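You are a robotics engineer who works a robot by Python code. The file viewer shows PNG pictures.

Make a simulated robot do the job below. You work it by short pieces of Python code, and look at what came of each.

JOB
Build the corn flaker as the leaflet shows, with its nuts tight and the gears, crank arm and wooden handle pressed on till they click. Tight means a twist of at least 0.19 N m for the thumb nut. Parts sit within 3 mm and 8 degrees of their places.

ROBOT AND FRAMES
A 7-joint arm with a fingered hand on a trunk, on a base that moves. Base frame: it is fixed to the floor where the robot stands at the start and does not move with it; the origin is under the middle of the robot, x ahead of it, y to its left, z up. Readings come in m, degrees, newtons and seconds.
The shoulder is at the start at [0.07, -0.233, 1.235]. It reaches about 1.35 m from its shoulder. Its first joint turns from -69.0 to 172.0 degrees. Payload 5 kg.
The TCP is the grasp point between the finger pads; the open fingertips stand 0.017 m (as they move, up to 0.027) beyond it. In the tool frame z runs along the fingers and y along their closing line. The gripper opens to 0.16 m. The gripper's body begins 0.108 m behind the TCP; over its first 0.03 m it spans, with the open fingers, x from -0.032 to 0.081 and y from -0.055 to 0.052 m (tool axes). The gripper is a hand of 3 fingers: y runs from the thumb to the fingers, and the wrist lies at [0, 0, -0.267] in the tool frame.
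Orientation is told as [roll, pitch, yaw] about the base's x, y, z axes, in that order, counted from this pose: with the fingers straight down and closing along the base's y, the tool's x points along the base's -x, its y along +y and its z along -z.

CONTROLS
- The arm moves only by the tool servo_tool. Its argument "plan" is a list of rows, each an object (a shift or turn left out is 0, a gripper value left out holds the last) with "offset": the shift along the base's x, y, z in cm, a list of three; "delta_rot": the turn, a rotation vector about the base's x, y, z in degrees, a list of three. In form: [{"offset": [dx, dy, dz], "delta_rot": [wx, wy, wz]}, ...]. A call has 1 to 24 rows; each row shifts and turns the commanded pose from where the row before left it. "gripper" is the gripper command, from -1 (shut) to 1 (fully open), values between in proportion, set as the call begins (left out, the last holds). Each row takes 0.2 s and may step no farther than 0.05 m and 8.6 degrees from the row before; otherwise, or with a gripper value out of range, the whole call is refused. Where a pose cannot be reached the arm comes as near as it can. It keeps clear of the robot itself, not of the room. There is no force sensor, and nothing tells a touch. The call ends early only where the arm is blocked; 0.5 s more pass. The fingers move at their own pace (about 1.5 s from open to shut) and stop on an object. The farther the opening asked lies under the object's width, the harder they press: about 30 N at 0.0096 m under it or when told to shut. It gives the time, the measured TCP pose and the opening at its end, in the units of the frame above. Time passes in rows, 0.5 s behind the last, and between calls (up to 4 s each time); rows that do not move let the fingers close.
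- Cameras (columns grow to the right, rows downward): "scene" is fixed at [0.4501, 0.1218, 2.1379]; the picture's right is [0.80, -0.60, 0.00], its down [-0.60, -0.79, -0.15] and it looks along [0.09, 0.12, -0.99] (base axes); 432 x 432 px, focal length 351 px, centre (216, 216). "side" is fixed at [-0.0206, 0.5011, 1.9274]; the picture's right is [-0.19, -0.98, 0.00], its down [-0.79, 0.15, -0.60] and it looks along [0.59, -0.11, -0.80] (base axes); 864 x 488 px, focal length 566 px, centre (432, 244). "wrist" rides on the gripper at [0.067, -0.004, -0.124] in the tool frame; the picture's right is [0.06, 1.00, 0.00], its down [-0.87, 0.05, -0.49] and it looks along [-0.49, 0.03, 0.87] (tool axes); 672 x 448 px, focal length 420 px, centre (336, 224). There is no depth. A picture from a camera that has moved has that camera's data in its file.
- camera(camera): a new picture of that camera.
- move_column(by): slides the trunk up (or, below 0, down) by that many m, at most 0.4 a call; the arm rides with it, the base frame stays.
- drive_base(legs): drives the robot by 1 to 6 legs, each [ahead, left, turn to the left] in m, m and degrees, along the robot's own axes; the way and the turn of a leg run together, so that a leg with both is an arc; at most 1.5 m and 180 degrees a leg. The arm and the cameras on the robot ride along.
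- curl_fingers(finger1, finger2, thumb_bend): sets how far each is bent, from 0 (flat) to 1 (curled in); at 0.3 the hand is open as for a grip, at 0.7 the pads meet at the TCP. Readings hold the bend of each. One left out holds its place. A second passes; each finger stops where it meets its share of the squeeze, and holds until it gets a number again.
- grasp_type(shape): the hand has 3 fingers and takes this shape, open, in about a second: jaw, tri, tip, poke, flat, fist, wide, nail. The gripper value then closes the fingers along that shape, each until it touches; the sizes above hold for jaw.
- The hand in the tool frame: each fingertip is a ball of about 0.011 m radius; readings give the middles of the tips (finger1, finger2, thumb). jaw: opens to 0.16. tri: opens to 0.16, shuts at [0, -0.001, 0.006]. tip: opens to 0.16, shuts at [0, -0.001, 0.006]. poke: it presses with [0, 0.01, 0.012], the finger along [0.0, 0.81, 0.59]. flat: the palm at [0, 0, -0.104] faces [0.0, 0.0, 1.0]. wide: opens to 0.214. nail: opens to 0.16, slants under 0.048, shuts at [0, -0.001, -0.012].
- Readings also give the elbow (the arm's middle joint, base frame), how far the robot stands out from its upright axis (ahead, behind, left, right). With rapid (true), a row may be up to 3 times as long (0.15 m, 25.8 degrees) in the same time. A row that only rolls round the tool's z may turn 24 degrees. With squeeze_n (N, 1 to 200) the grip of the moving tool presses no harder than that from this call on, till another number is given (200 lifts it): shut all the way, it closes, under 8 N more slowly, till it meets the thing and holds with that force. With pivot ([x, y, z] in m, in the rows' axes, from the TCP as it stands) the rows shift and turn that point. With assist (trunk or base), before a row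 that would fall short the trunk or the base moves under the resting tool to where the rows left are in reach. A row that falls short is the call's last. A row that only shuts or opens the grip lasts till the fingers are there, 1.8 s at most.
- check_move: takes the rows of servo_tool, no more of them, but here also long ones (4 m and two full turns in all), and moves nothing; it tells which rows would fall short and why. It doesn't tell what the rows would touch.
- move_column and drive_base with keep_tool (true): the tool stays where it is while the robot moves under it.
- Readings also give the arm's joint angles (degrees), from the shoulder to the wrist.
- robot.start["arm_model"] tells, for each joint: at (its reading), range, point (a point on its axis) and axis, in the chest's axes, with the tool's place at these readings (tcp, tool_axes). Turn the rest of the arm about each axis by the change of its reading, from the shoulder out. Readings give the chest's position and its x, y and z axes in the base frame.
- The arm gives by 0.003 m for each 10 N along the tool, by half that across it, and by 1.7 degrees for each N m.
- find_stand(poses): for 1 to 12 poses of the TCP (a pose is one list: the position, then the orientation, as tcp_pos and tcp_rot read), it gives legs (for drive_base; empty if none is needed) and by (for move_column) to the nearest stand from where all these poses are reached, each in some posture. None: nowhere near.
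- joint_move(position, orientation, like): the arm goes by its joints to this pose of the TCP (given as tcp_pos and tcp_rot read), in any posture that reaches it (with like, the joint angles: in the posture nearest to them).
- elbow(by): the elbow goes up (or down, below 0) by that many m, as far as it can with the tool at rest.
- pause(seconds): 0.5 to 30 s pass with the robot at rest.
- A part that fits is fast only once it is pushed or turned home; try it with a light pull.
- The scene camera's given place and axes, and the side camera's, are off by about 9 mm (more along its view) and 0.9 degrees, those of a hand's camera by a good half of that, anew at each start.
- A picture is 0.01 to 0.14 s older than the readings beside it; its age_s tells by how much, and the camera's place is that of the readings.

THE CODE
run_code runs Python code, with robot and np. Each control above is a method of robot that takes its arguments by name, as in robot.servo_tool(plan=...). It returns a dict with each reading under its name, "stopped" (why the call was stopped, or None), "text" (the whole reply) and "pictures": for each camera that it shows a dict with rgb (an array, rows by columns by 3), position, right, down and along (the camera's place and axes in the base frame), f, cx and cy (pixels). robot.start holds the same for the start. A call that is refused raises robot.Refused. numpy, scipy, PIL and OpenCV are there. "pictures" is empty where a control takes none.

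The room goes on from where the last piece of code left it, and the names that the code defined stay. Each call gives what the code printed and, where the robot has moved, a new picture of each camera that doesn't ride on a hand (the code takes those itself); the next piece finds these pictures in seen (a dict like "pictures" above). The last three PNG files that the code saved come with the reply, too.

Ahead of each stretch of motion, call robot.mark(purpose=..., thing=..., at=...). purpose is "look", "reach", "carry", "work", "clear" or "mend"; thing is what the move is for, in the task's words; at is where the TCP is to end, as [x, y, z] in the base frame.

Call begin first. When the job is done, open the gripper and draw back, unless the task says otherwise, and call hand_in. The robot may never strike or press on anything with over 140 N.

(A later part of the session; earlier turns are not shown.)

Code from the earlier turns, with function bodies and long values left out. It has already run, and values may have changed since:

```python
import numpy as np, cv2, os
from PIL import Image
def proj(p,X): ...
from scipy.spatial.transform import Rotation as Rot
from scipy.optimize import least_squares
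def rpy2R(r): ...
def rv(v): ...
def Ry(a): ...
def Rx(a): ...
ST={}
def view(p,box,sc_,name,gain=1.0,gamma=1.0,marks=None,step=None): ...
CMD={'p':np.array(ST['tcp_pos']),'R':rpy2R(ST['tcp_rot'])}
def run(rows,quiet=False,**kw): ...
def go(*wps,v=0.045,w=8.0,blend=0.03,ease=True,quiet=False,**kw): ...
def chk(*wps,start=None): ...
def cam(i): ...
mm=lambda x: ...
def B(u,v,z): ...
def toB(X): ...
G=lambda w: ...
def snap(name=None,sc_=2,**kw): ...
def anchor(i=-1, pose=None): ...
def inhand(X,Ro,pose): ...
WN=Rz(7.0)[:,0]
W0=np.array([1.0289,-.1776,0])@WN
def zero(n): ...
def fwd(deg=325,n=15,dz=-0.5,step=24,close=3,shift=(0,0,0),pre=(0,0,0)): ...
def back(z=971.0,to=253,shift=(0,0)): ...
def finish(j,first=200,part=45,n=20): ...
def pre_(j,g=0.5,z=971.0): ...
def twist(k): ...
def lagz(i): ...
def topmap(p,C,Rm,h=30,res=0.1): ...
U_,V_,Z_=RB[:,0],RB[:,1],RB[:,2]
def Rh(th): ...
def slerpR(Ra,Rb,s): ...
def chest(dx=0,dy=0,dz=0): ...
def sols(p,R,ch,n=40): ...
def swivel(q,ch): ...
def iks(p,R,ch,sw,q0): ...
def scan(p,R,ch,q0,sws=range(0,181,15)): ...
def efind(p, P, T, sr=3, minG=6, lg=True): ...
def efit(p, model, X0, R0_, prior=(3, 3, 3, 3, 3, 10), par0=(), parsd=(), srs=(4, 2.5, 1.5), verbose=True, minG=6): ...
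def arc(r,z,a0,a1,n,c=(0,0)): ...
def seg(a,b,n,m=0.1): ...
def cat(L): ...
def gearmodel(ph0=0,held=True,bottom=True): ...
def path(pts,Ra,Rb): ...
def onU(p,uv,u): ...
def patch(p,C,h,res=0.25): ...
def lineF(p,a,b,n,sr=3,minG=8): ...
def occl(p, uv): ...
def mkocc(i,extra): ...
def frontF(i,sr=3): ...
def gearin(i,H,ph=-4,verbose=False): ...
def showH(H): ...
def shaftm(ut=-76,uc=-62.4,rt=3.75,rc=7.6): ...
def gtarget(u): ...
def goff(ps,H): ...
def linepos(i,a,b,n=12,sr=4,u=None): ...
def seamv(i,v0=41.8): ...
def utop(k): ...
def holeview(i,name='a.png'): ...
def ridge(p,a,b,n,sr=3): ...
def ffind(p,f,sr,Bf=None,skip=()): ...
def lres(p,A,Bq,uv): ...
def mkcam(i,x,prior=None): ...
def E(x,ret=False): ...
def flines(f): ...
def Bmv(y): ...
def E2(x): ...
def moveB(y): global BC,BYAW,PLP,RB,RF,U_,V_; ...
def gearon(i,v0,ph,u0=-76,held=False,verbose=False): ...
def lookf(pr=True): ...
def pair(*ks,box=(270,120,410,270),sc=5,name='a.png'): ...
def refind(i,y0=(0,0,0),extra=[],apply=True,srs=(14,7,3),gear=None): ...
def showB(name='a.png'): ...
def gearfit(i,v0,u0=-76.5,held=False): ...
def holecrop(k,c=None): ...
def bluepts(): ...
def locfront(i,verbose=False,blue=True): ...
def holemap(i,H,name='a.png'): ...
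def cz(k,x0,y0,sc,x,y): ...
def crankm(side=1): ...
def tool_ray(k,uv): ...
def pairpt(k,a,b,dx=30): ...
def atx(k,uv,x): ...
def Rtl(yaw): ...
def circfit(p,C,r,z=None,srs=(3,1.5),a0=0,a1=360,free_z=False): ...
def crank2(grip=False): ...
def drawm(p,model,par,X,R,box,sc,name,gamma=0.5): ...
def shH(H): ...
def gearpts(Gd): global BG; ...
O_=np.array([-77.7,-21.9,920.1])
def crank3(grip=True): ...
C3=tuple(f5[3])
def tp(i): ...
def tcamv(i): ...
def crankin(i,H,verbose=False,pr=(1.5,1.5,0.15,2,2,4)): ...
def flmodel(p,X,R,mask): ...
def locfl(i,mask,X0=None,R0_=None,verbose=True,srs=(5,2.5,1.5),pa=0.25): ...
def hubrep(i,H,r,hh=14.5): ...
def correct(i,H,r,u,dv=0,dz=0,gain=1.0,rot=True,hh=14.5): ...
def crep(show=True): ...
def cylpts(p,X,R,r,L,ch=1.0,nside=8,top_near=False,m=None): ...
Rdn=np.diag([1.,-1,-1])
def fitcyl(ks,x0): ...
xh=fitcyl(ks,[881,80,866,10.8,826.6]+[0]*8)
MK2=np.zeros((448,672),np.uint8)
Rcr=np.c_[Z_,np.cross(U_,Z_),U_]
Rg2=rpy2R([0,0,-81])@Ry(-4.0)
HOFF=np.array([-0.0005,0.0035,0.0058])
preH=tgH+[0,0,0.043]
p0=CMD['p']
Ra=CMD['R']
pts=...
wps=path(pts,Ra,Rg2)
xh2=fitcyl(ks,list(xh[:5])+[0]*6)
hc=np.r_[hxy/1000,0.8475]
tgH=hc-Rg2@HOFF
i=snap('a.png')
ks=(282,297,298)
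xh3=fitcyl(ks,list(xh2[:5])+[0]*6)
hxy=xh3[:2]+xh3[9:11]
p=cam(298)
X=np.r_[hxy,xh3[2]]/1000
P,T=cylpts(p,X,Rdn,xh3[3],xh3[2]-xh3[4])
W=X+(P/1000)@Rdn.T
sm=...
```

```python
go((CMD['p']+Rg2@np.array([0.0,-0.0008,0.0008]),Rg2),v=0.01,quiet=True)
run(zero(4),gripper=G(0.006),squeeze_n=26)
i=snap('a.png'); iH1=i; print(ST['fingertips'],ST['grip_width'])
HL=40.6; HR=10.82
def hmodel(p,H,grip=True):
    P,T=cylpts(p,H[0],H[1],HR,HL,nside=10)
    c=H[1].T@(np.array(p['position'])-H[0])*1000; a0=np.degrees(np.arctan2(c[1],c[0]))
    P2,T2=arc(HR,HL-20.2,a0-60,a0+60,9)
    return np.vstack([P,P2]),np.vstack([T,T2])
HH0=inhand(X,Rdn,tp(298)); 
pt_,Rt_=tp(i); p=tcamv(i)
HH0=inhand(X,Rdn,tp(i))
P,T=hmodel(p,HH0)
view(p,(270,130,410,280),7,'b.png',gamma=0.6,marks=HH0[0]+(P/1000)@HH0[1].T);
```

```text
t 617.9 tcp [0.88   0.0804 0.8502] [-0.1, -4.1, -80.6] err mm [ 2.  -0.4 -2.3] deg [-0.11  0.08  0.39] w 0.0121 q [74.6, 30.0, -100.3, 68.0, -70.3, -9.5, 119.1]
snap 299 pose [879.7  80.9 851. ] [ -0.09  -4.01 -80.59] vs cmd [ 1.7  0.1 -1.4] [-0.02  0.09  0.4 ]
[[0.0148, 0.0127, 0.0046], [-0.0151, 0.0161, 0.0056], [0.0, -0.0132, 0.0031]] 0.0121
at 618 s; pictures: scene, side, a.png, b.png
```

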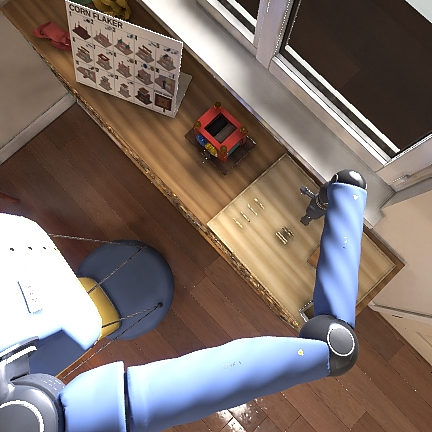

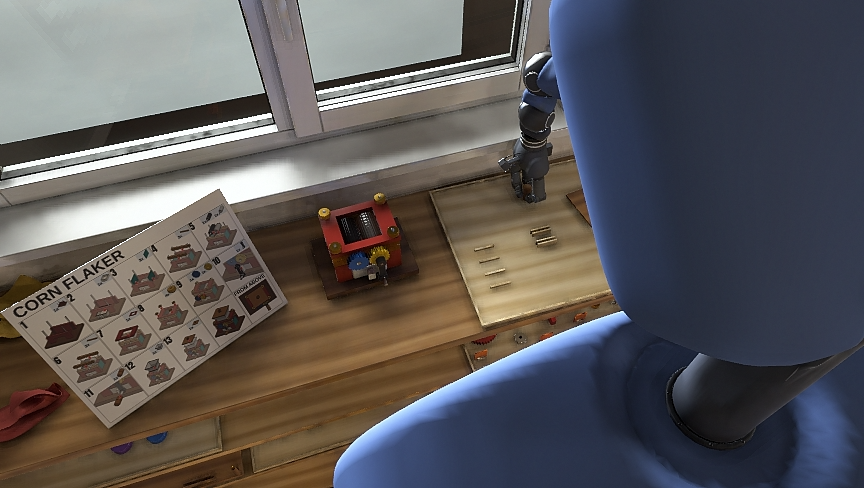

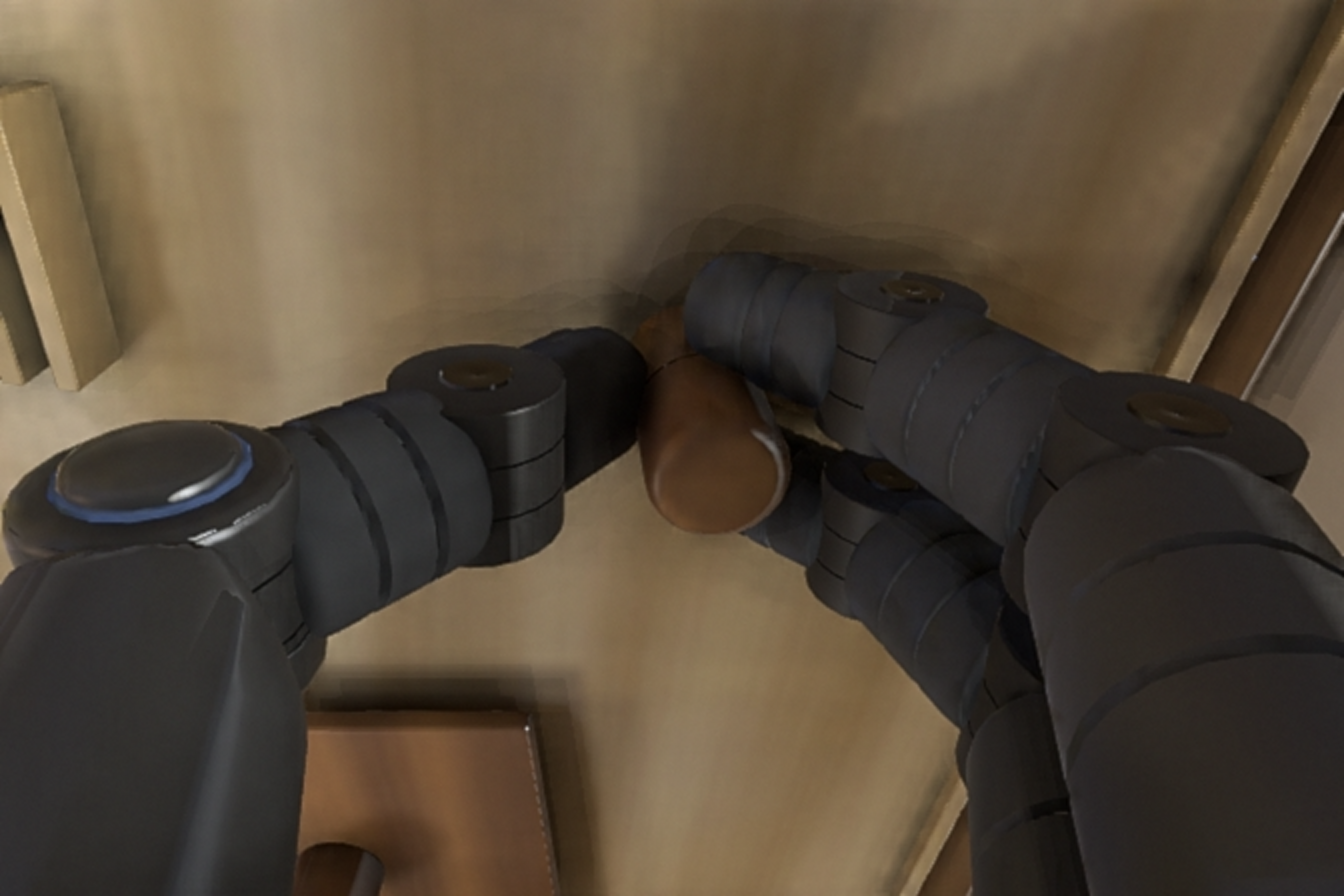

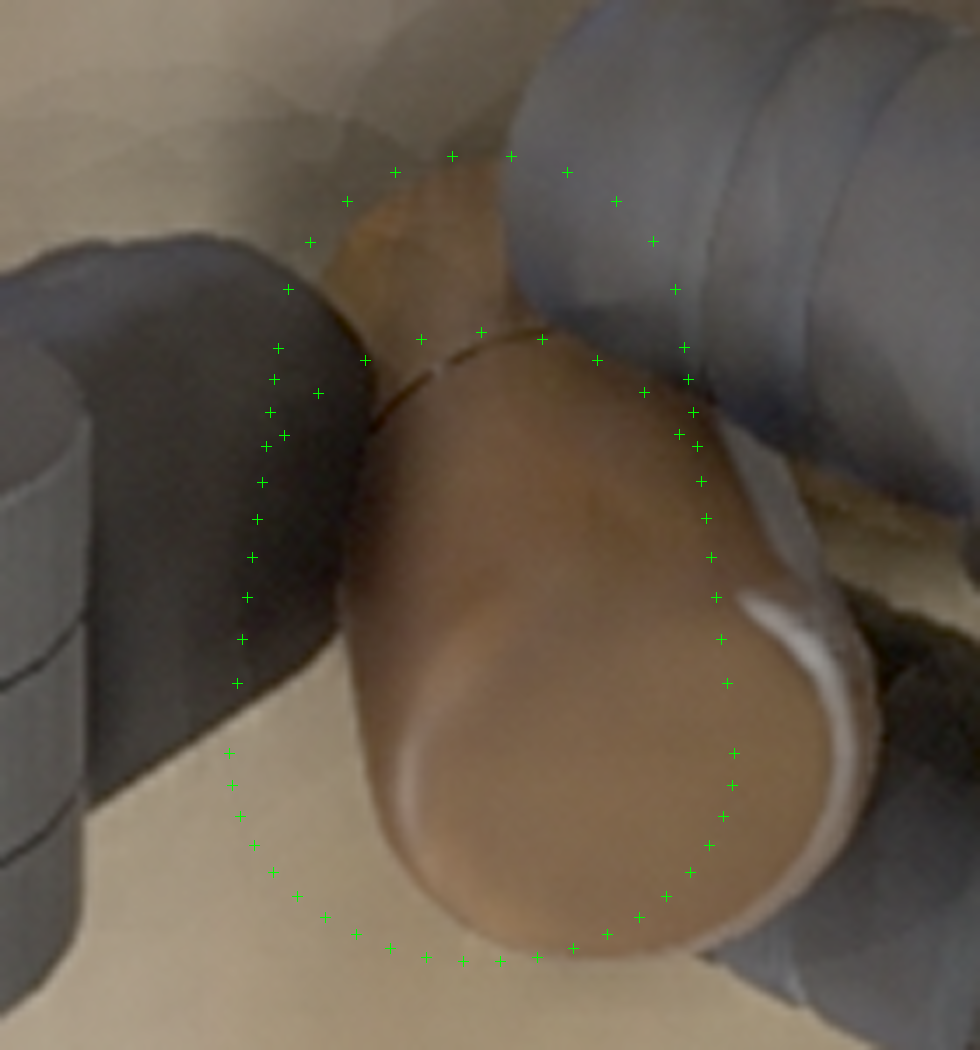

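```python
MKH=np.zeros((448,672),np.uint8)
def polym(M,pts,sc=1,off=(0,0)): cv2.fillPoly(M,[(np.array(pts)/sc+off).astype(np.int32)],255)
# thumb and finger 1 hide parts of the handle
polym(MKH,[(0,225),(220,220),(320,275),(390,360),(385,440),(360,520),(355,630),(0,880)],7,(270,130))
polym(MKH,[(490,0),(490,280),(540,340),(700,420),(820,490),(980,560),(980,0)],7,(270,130))
def handin(i,H,verbose=True,srs=(6,3,1.5),pz=0.5,mask=None):
    p=tcamv(i); mask=MKH if mask is None else mask
    for sr in srs:
        P,T=hmodel(p,H); uv=proj(p,H[0]+(P/1000)@H[1].T)
        ok=mask[uv[:,1].astype(int),uv[:,0].astype(int)]==0; P=P[ok];T=T[ok]
        f=efind(p,H[0]+(P/1000)@H[1].T,T@H[1].T,sr,3)
        def pose(x): 
            R=Rot.from_rotvec(np.radians([x[3],x[4],0])).as_matrix()@H[1]
            return H[0]+x[:3]/1000,R
        z0=H[0][2]*1000
        def res(x):
            X,R=pose(x); uv=proj(p,X+(P/1000)@R.T)
            return np.r_[((uv[f[0]]-f[1])*f[2]).sum(1),(z0+x[2]-HZ)/pz*0.4]
        s_=least_squares(res,np.zeros(5),loss='soft_l1',f_scale=0.5); H=pose(s_.x)
    if verbose: print('handle top',mm(H[0]),'mouth',mm(H[0]+H[1][:,2]*HL/1000),'tilt x,y',np.round(np.degrees(np.arcsin(H[1][:2,2])),2),'n',len(f[0]),'med',round(np.median(abs(s_.fun)),2))
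    pt_,Rt_=tp(i)
    return H,pt_+(H[0]+(P/1000)@H[1].T)@Rt_.T
print(mm(HH0[0]),np.degrees(HH0[1][:2,2]))
HZ=HH0[0][2]*1000-0.6
Hi=(HH0[0]+[0,0.0058,-0.0006],rv([6.5,0,0])@HH0[1])
HH1,Ph=handin(299,Hi,pz=2)
view(cam(299),(270,130,410,280),7,'b.png',gamma=0.6,marks=Ph);
```

```text
[ -3.5   2.3 -18.2] [4.004  0.0885]
handle top [ -1.6   8.4 -20.3] mouth [ 0.6  3.9 20. ] tilt x,y [ 3.06 -6.34] n 35 med 0.24
at 618 s; pictures: b.png
```

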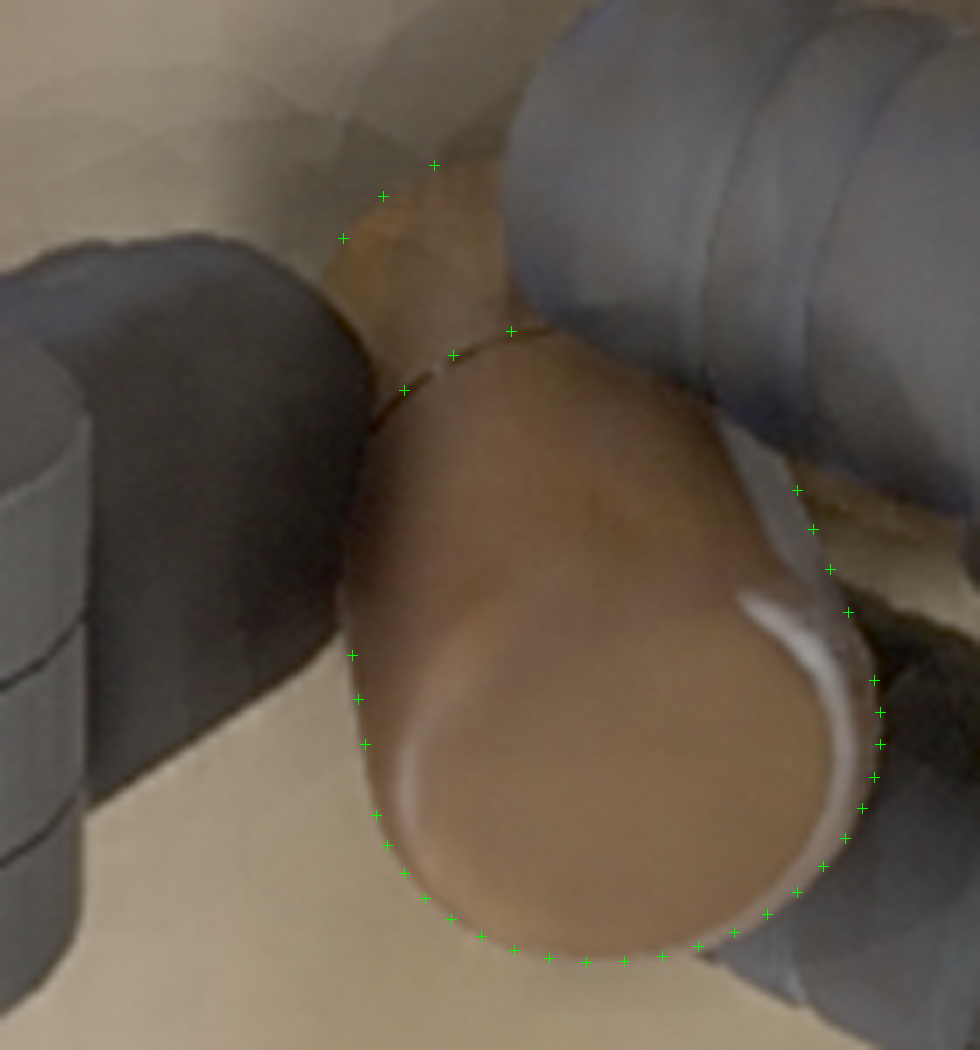

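```python
HZ=-19.3
HH1,Ph=handin(299,HH1,pz=0.3,srs=(3,1.5))
def levelfor(H,th=0):
    a=H[1][:,2]; R=Rh(th)
    w=np.cross(R@a,U_); w=w/np.linalg.norm(w)*np.arcsin(np.linalg.norm(w))
    return Rot.from_rotvec(w).as_matrix()@R
Rl=levelfor(HH1)
mouth=HH1[0]+HH1[1][:,2]*HL/1000
pl=B(-142,-21.3,866.5)-Rl@mouth
p0=CMD['p']; Ra=CMD['R']
pts=[(p0+[0,0,0.035],0.0),(np.array([0.81,0.10,0.985]),.15),(np.array([0.71,0.20,1.01]),.55),(np.array([0.615,0.36,0.94]),.93),(pl-U_*0.015+[0,0,0.022],1.0),(pl,1.0)]
wps=path(pts,Ra,Rl)
for p_,R_ in wps:
    wr=p_+R_@np.array([0,0,-0.267]); cm=p_+R_@np.array([0.081,0,-0.124]); lo=p_+R_@np.array([-0.035,0,-0.11])
    print(mm(p_),'wrist',mm(wr),'low',mm(lo),'d',[round(float((x[:2]@np.array(WN)[:2]-W0)*1000)) for x in (p_,wr,cm)])
chk(*wps)
```

```text
handle top [ -2.1   8.5 -19.7] mouth [ 0.5  4.1 20.6] tilt x,y [ 3.64 -6.25] n 35 med 0.32
[878.   80.8 887.5] wrist [ 875.1   99.2 1153.8] low [882.3  53.9 999.6] d [-118, -119, -121]
[810. 100. 985.] wrist [ 762.1   69.7 1245.9] low [ 789.1   52.8 1088.2] d [-183, -235, -195]
[ 710.  200. 1010.] wrist [ 527.2  108.6 1181.8] low [ 624.2  138.8 1057.1] d [-271, -463, -329]
[615. 360. 940.] wrist [353.1 326.4 979.5] low [502.4 342.3 921.8] d [-345, -609, -456]
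[607.4 468.4 889.3] wrist [341.2 455.9 906.2] low [495.5 463.1 861.3] d [-340, -605, -458]
[622.2 470.8 867.3] wrist [356.  458.3 884.2] low [510.3 465.4 839.3] d [-325, -590, -443]
every row is in reach
fingertips at the last pose, as now bent (base frame): [[0.63, 0.458, 0.881], [0.629, 0.454, 0.851], [0.626, 0.483, 0.866]]
at 618 s; pictures: scene, side
```

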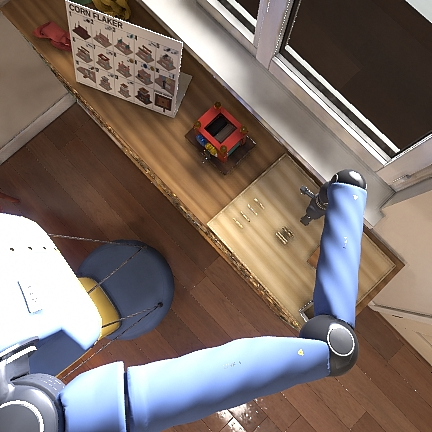

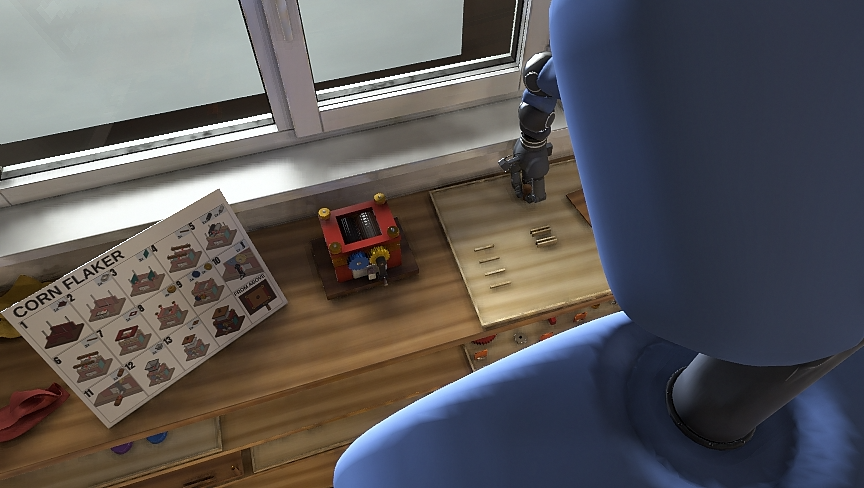

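```python
robot.mark(purpose='carry',thing='wooden handle',at=[float(x) for x in pl])
go(*wps,v=0.04,w=7.5,blend=0.025)
i=snap('a.png'); print(ST['fingertips'],ST['grip_width'],ST['elbow'])
HH2,Ph=handin(i,HH1,pz=0.3)
view(cam(i),(250,90,430,290),5,'b.png',gamma=0.6,marks=Ph);
```

```text
t 622.9 tcp [0.6221 0.4708 0.8683] [2.6, 86.1, -174.9] err mm [-0.1  0.   1. ] deg [ 0.01  0.26 -0.2 ] w 0.0115 q [4.9, 10.0, -72.9, 92.2, 69.1, -8.9, 98.0]
snap 300 pose [622.6 471.1 868.7] [   1.87   86.12 -175.57] vs cmd [0.4 0.3 1.4] [ 0.06  0.24 -0.14]
[[0.0148, 0.0127, 0.0046], [-0.0148, 0.0149, 0.0054], [0.0, -0.0132, 0.0031]] 0.0115 [0.129, 0.054, 0.9578]
handle top [ -1.2   8.5 -18.3] mouth [-0.4  3.5 21.9] tilt x,y [ 1.21 -7.17] n 35 med 0.27
at 623 s; pictures: scene, side, a.png, b.png
```

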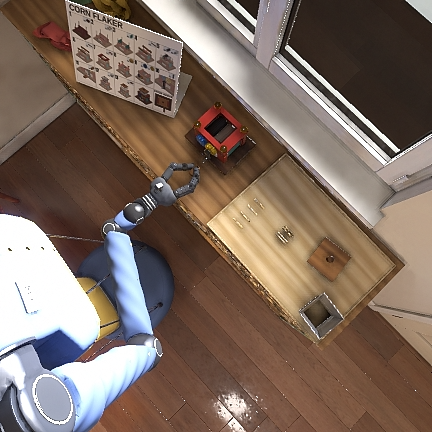

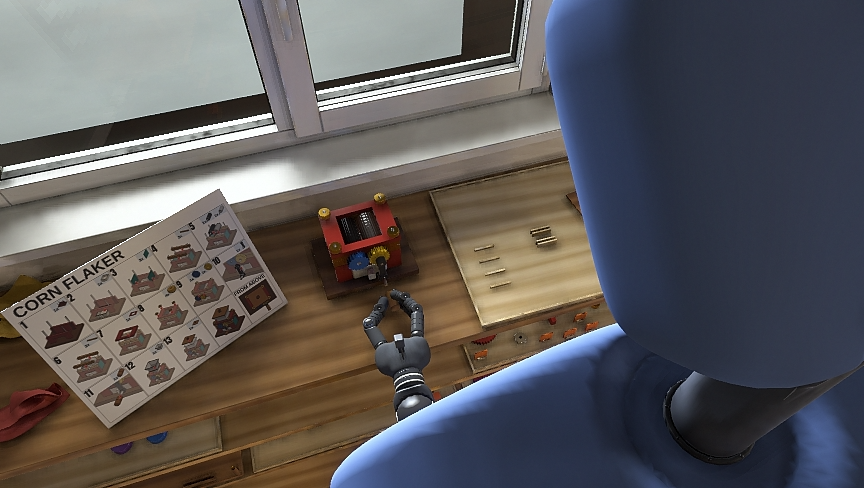

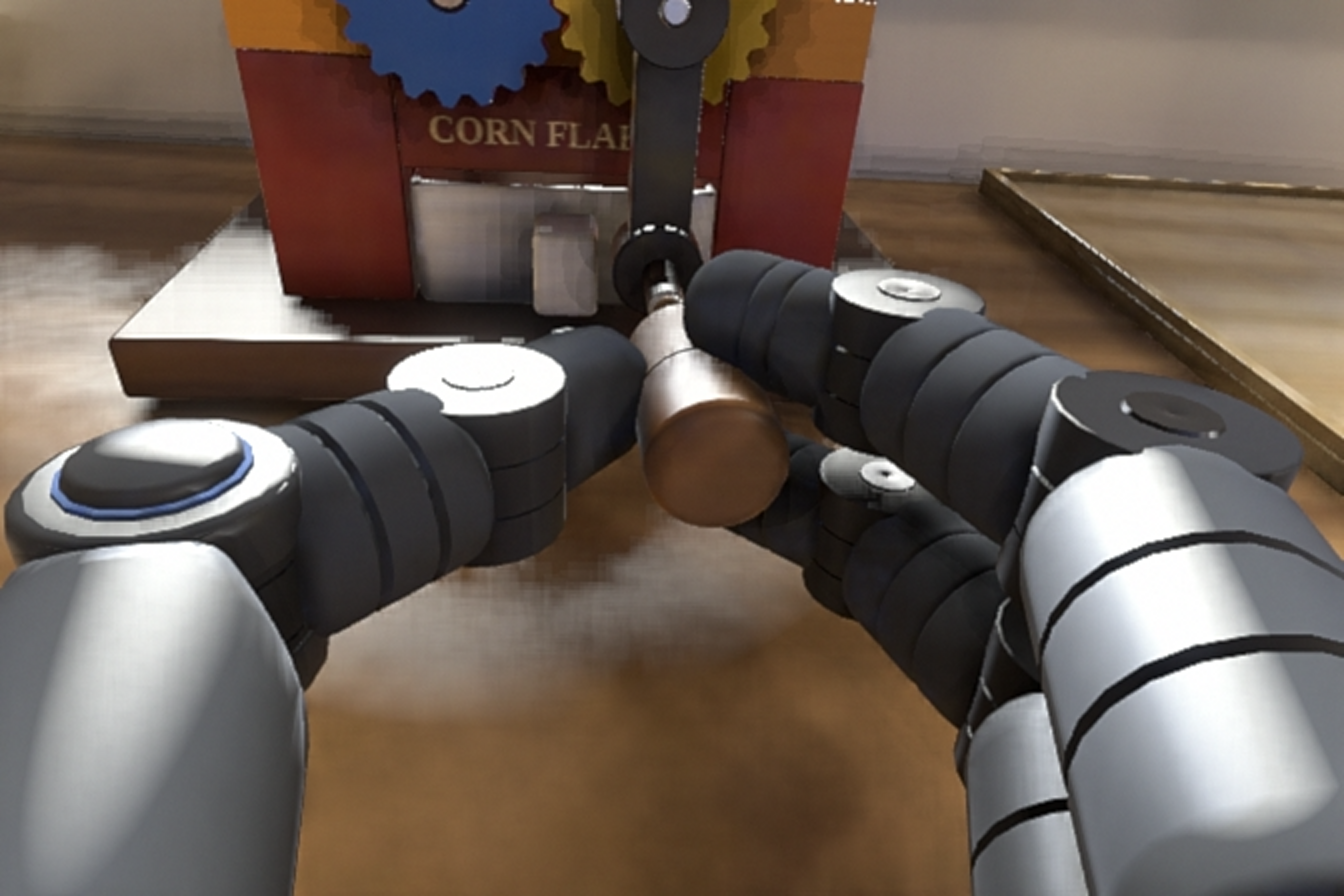

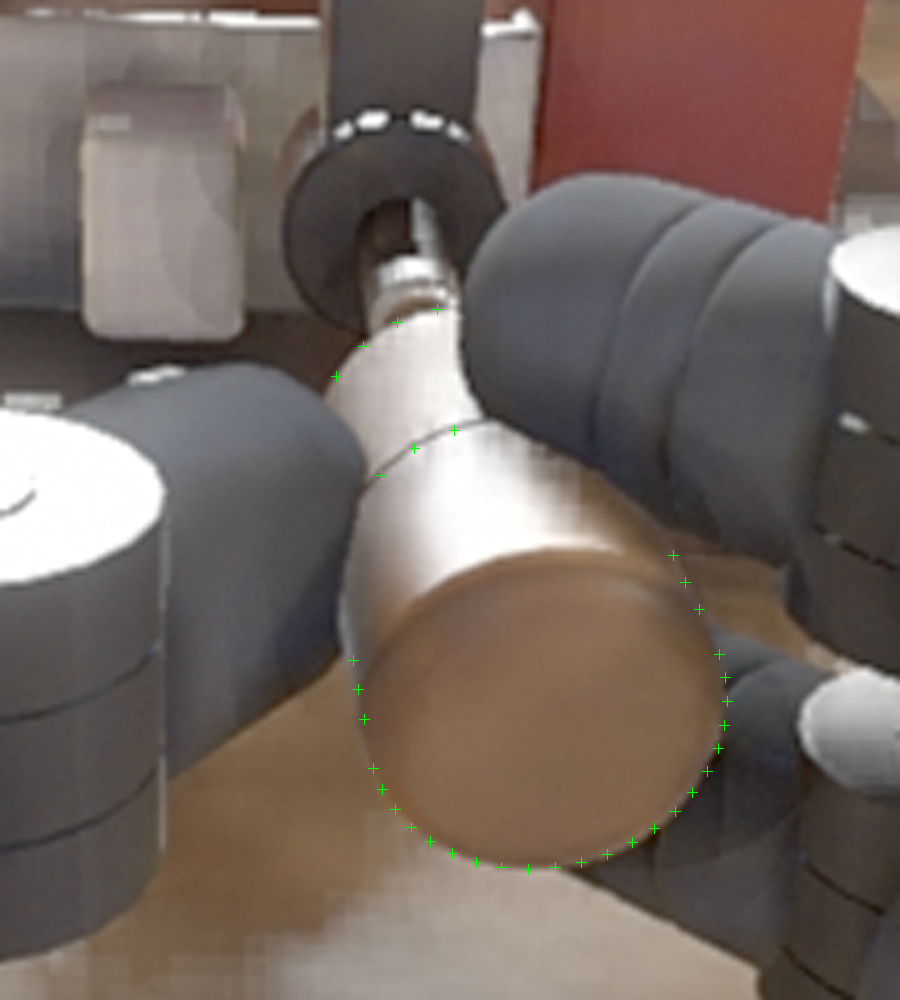

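```python
MK3=np.zeros((448,672),np.uint8)
polym(MK3,[(0,500),(90,415),(290,410),(375,385),(400,345),(520,330),(560,315),(620,318),(650,298),(680,295),(690,255),(740,238),(840,258),(930,258),(995,285),(1100,355),(1344,380),(1344,896),(0,896)],2)
def crankmask(p,X,R):
    M=np.zeros((448,672),np.uint8)
    pts=[]
    for c0 in (0,-C3[0]):
        for z in (0,14.5):
            P,_=arc(12.5,z,0,350,24,(c0,0)); pts.append(P)
    for S in (pts[:2],pts[2:],[np.array([[x,y,z] for x in (0,-55) for y in (-8.5,8.5) for z in (2,13)],float)]):
        uv=proj(p,X+(np.vstack(S)/1000)@R.T); cv2.fillConvexPoly(M,cv2.convexHull(uv.astype(np.int32)),255)
    return M
def crank4():
    L,rh,ro,rb,zb,w1,w2,rp,zc=C3
    S=[arc(rh,0,60,120,5),arc(rh,0,240,300,5),arc(rb,zb,45,125,8,(-L,0)),arc(rb,zb,235,315,8,(-L,0))]
    S+=[seg(np.array([-13,w1,3.]),np.array([-L+13,w1,3.]),10),seg(np.array([-13,-w2,3.]),np.array([-L+13,-w2,3.]),10)]
    for a in (90,-90):
        c,s=np.cos(np.radians(a)),np.sin(np.radians(a))
        S+=[seg(np.array([-L+rp*c,rp*s,-2.]),np.array([-L+rp*c,rp*s,-18.]),8)]
    S+=[arc(rp,-0.0,-60,60,7,(-L,0)),arc(rb,zb,-35,35,7,(-L,0))]
    return cat(S)
def pinfit(i,r,x0=(-95.6,0.0),verbose=True):
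    p=cam(i); P,T=crank4()
    def pose(x):
        R=r[1]@Rx(x[1])@np.array([[0,0,1],[0,-1,0],[1,0,0.]]); return r[0]+r[1]@np.array([x[0]-O_[0],x[2],x[3]])/1000,R
    x=np.r_[x0,0,0]
    for sr in (4,2,1.5):
        X,R=pose(x); W=X+(P/1000)@R.T; uv=proj(p,W)
        ok=(uv[:,1]>4); ok[ok]&=MK3[uv[ok,1].astype(int),uv[ok,0].astype(int)]==0
        f=efind(p,W[ok],T[ok]@R.T,sr,4)
        def res(y):
            X,R=pose(y); uv=proj(p,X+(P[ok]/1000)@R.T)
            return np.r_[((uv[f[0]]-f[1])*f[2]).sum(1),y[2:]/0.3*0.4]
        s_=least_squares(res,x,loss='soft_l1',f_scale=0.5); x=s_.x
    X,R=pose(x)
    if verbose: print('crank u, swing, dv, dz',np.round(x,2),'n',len(f[0]),'med',round(np.median(abs(s_.fun)),2))
    return X,R,x,X+(P[ok]/1000)@R.T
i=300
X0=B(-95.6,-21,919); M=np.maximum(MK3,crankmask(cam(i),X0,Rcr))
r=locfl(i,M,pa=0.25); print(toB(r[0]))
Xc_,Rc_,xc,Wc=pinfit(i,r)
view(cam(i),(90,0,460,280),4,'a.png',gamma=0.6,marks=np.vstack([r[2],Wc]))
def hrep(i,H,r,Xc_,Rc_):
    pt_,Rt_=tp(i); a=r[1].T@(Rt_@H[1][:,2]); mo=pt_+Rt_@(H[0]+H[1][:,2]*HL/1000)
    pb=Xc_+Rc_@np.array([-C3[0],0,0])/1000
    d=r[1].T@(mo-pb)*1000
    print('mouth before boss face %.1f (tip at -21) dv %.2f dz %.2f | axis yaw %.2f up %.2f'%(d[0],d[1],d[2],np.degrees(a[1]),np.degrees(a[2])))
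    return d,a
hrep(i,HH2,r,Xc_,Rc_); hrep(i,HH1,r,Xc_,Rc_);
```

```text
efit corr [ 1.35  1.37  0.22 -0.12  0.19 -0.74] par [] n 118 in 101 med 0.21
[-76.3 -20.5 920.3]
crank u, swing, dv, dz [-97.76   0.21   0.     0.5 ] n 58 med 0.39
mouth before boss face -43.7 (tip at -21) dv -0.99 dz 1.29 | axis yaw 1.52 up -2.46
mouth before boss face -45.0 (tip at -21) dv -1.47 dz 2.23 | axis yaw 0.60 up -0.04
at 623 s; pictures: a.png
```

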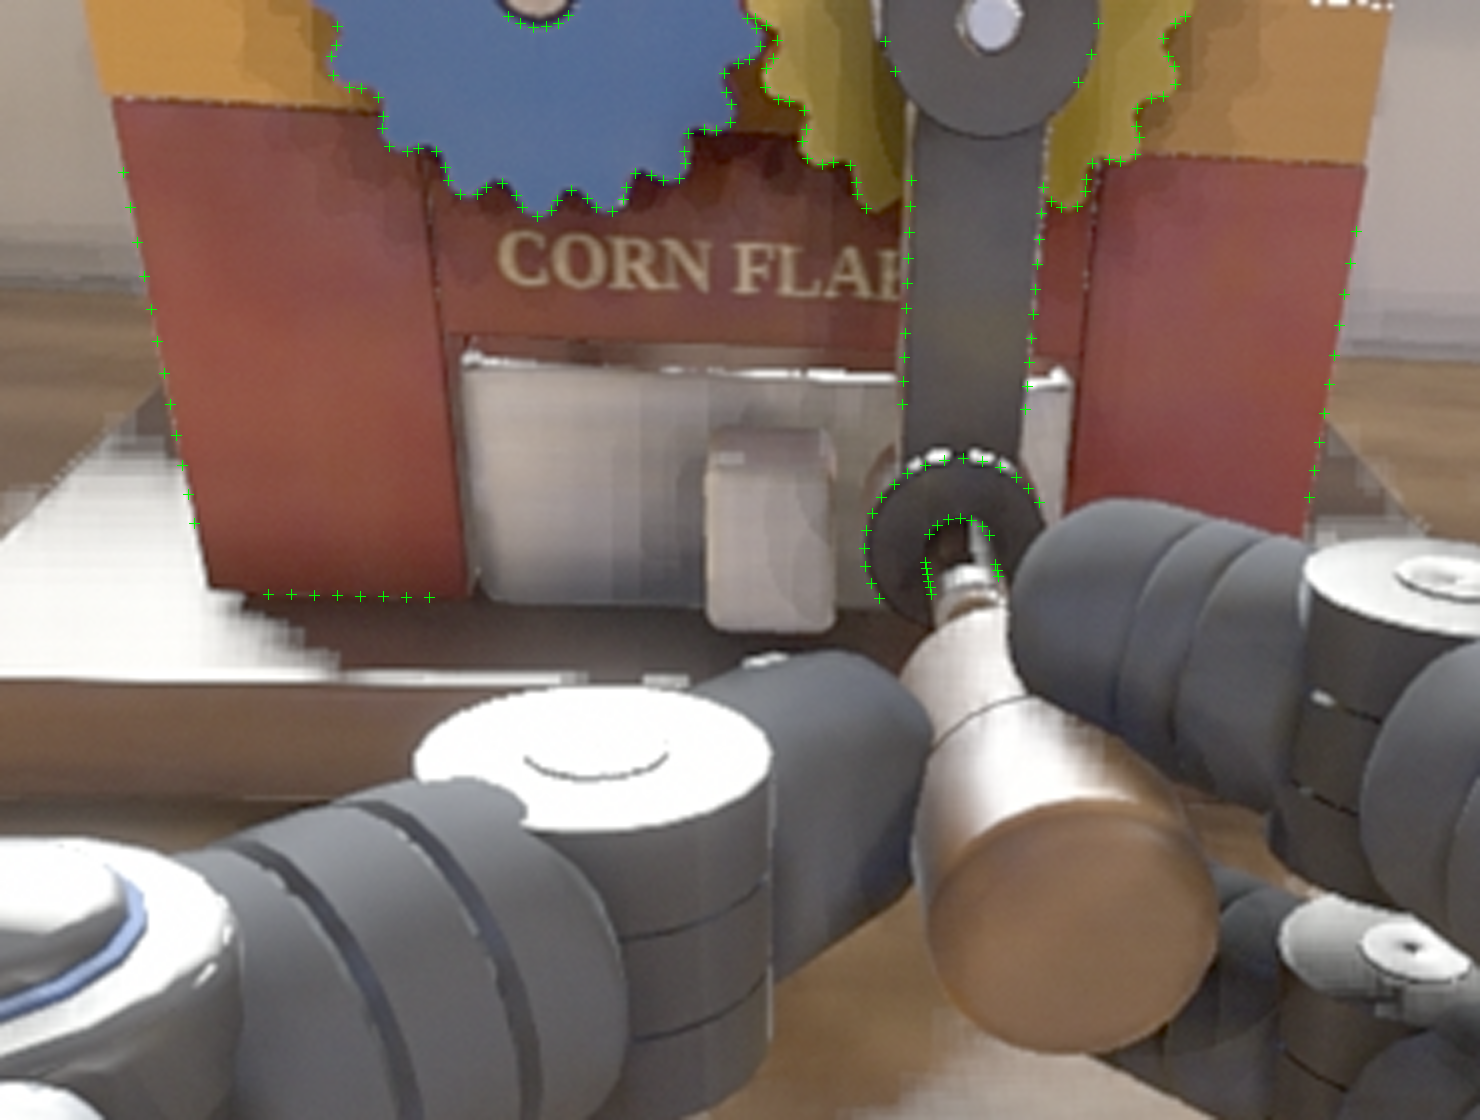

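```python
r300=r; r296=locfl(296,MK2,pa=0.25,verbose=False)
def cr_pts(view_,L,zb,zc):
    _,rh,ro,rb,_,w1,w2,rp,_=C3
    S=[seg(np.array([-13,w1,3.]),np.array([-L+13,w1,3.]),8),seg(np.array([-13,-w2,3.]),np.array([-L+13,-w2,3.]),8)]
    if view_==296:
        S+=[arc(rh,0,-135,135,24),arc(2.4,-1.0,100,260,8),arc(rb,zb,60,135,8,(-L,0)),arc(rb,zb,215,300,8,(-L,0)),arc(rp,zc,85,245,12,(-L,0)),arc(rp,zb,-60,50,7,(-L,0))]
        aa=(74,-102)
    else:
        S+=[arc(rh,0,80,280,20),arc(2.4,-1.0,100,260,8),arc(rb,zb,45,125,8,(-L,0)),arc(rb,zb,235,315,8,(-L,0)),arc(rp,zb,-60,60,7,(-L,0))]
        aa=(90,-90)
    for a in aa:
        c,s=np.cos(np.radians(a)),np.sin(np.radians(a))
        S+=[seg(np.array([-L+rp*c,rp*s,-3.]),np.array([-L+rp*c,rp*s,-17.]),6)]
    return cat(S)
RC0=np.array([[0,0,1],[0,-1,0],[1,0,0.]])
def cpose(r,x):
    R=r[1]@Rx(x[1])@Ry(x[4])@RC0; return r[0]+r[1]@np.array([x[0]-O_[0],x[2],x[3]])/1000,R
x=np.array([-96.5,0.2,0,0.3,0,55.3,0.0,-19.5]); VW=((296,r296,None),(300,r300,MK3))
for sr in (3,2,1.5):
    obs=[]
    for k,r_,M_ in VW:
        P,T=cr_pts(k,*x[5:]); X,R=cpose(r_,x); W=X+(P/1000)@R.T; uv=proj(cam(k),W); ok=uv[:,1]>3
        if M_ is not None: ok[ok]&=M_[uv[ok,1].astype(int),uv[ok,0].astype(int)]==0
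        obs.append((ok,efind(cam(k),W[ok],T[ok]@R.T,sr,4)))
    def res(y):
        out=[]
        for (k,r_,M_),(ok,f) in zip(VW,obs):
            P,T=cr_pts(k,*y[5:]); X,R=cpose(r_,y); uv=proj(cam(k),X+(P[ok]/1000)@R.T); out.append(((uv[f[0]]-f[1])*f[2]).sum(1))
        return np.r_[np.concatenate(out),y[4]/0.3*0.4,y[2:4]/0.5*0.4]
    s_=least_squares(res,x,loss='soft_l1',f_scale=0.5); x=s_.x
print('u swing dv dz pitch L zb zc',np.round(x,2),np.median(abs(s_.fun))); xCR=x
ims=[]
for (k,r_,M_),(ok,f),b_ in zip(VW,obs,((250,110,380,290),(270,0,400,180))):
    P,T=cr_pts(k,*x[5:]); X,R=cpose(r_,x); ims.append(view(cam(k),b_,6,None,gamma=0.55,marks=X+(P[ok]/1000)@R.T))
Image.fromarray(np.hstack(ims)).save('a.png')
```

```text
u swing dv dz pitch L zb zc [-95.06   0.49  -0.36   0.04   0.43  55.12  -1.68 -20.35] 0.32232926281959784
at 623 s; pictures: a.png
```

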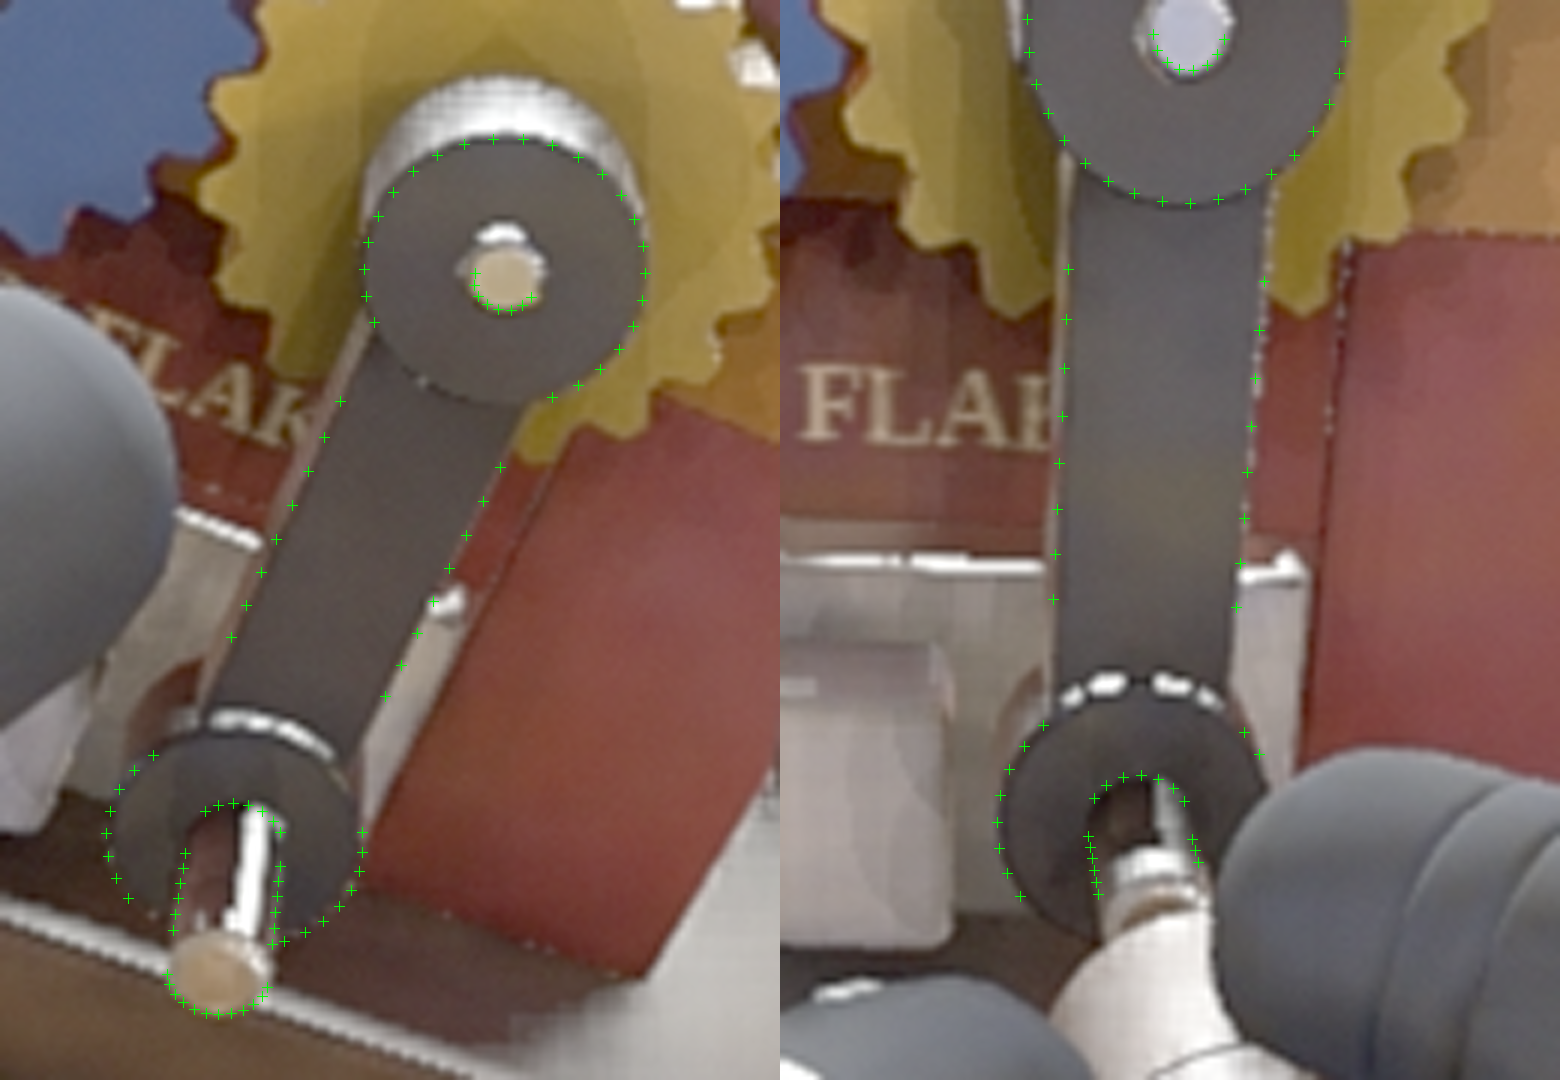

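```python
for k,H_ in ((299,HH1),(300,HH2)):
    for pz in (3,0.1):
        print(k,pz,end=' '); Hq,Pq=handin(k,H_,pz=pz,srs=(2,1.5,1.5))
Image.fromarray(np.hstack([view(cam(k),(305,140,405,275),8,None,gamma=0.6) for k in (299,300)])).save('a.png')
```

```text
299 3 handle top [ -1.4   8.3 -20.4] mouth [ 0.6  3.8 19.8] tilt x,y [ 2.87 -6.39] n 35 med 0.21
299 0.1 handle top [ -2.3   8.5 -19.3] mouth [ 0.5  4.1 20.9] tilt x,y [ 4.02 -6.18] n 35 med 0.32
300 3 handle top [ -1.5   8.6 -18. ] mouth [-0.5  3.4 22.3] tilt x,y [ 1.41 -7.33] n 35 med 0.24
300 0.1 handle top [ -0.5   8.3 -19.2] mouth [-0.2  3.3 21. ] tilt x,y [ 0.41 -7.07] n 35 med 0.44
at 623 s; pictures: a.png
```

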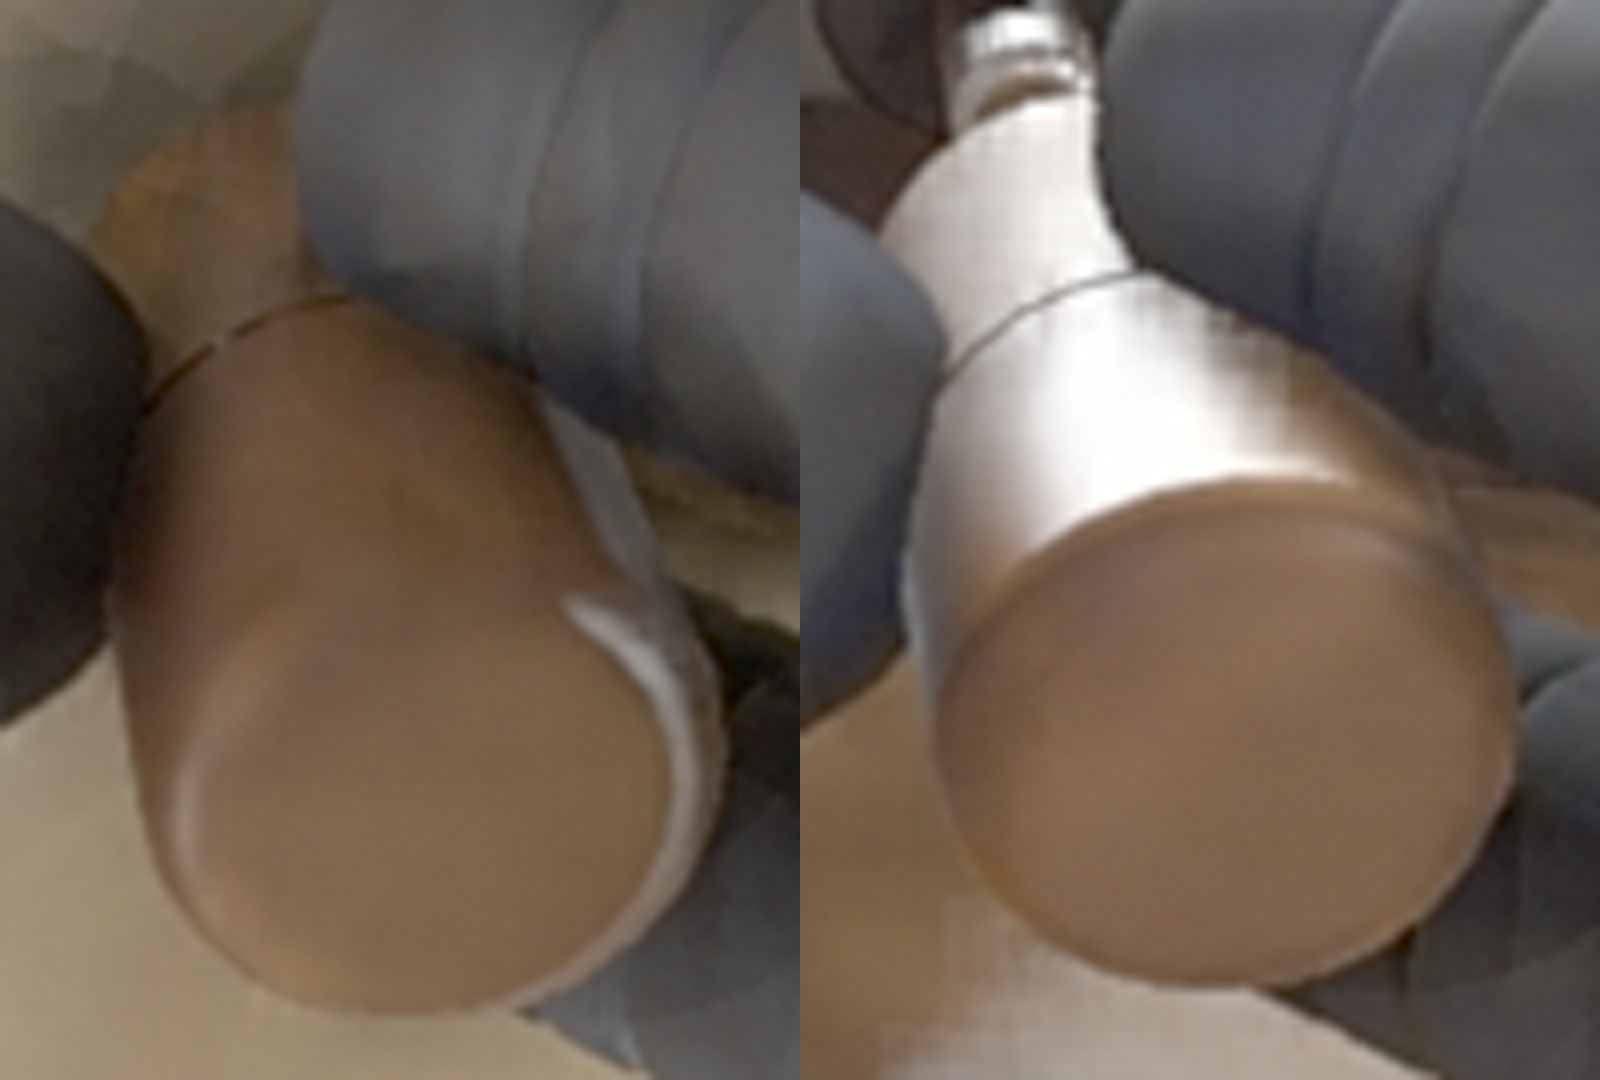

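```python
PIN=np.array([-96.7,-21.8,865.0])
def hrep(i,H,r):
    pt_,Rt_=tp(i); a=r[1].T@(Rt_@H[1][:,2]); mo=pt_+Rt_@(H[0]+H[1][:,2]*HL/1000)
    d=r[1].T@(mo-r[0])*1000+O_-PIN
    print('mouth from boss face %.1f (tip at -20.8) dv %.2f dz %.2f | axis yaw %.2f up %.2f'%(d[0],d[1],d[2],np.degrees(a[1]),np.degrees(a[2])))
    return d,a
hrep(300,HH2,r300)
Hm=(HH2[0],HH2[1])
pc_,Rc_=correct(300,Hm,r300,PIN[0]-25.0,PIN[1]-O_[1],PIN[2]-O_[2],hh=HL)
print(toB(pc_)-toB(CMD['p']), Rot.from_matrix(Rc_@CMD['R'].T).as_rotvec(degrees=True), mm(pc_+Rc_@np.array([-0.035,0,-0.11])))
go((pc_,Rc_),v=0.008,w=1.5)
def hlook(show=True,H=None):
    i=snap()
    Hk,Ph=handin(i,HH2 if H is None else H,pz=0.3,srs=(3,1.5,1.5))
    M=np.maximum(MK3,crankmask(cam(i),B(-95.6,-21,919),Rcr))
    r=locfl(i,M,pa=0.25,verbose=False); hrep(i,Hk,r)
    lag=toB(tp(i)[0])-toB(CMD['p']); print('lag',np.round(lag-globals().get('LAGH',0*lag),1),'flaker',toB(r[0]),'tips y',[t[1] for t in ST['fingertips']])
    P,T=cr_pts(300,*xCR[5:]); X,R=cpose(r,xCR)
    if show: Image.fromarray(np.hstack([view(cam(i),(270,60,410,280),5,None,gamma=0.6,marks=np.vstack([Ph,X+(P/1000)@R.T])),view(cam(i),(270,60,410,280),5,None,gamma=0.6)])).save('a.png')
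    return i,Hk,r,lag
LAGH=np.zeros(3)
i,Hk,r,lag=hlook()
```

```text
mouth from boss face -44.7 (tip at -20.8) dv -0.89 dz 1.40 | axis yaw 1.52 up -2.46
[19.7  1.  -2.4] [ 0.3799 -2.528  -1.1427] [530.9 471.9 832. ]
t 624.2 tcp [0.6416 0.4728 0.865 ] [10.3, 88.8, -167.8] err mm [ 0.  -2.1  0.1] deg [-0.3   0.07  0.35] w 0.0111 q [6.3, 8.7, -72.7, 88.3, 69.6, -6.5, 100.3]
snap 301 pose [642.  474.2 865.5] [  11.1    88.79 -167.01] vs cmd [ 0.4 -0.7  0.6] [-0.32  0.08  0.34]
handle top [ -1.1   8.6 -18. ] mouth [-1.   2.9 22.2] tilt x,y [ 0.06 -8.03] n 32 med 0.34
mouth from boss face -24.5 (tip at -20.8) dv -0.56 dz -0.77 | axis yaw 1.60 up -1.11
lag [ 0.4 -0.7  0.6] flaker [-76.7 -20.3 919.8] tips y [0.0129, 0.0149, -0.0132]
at 624 s; pictures: scene, side, a.png
```

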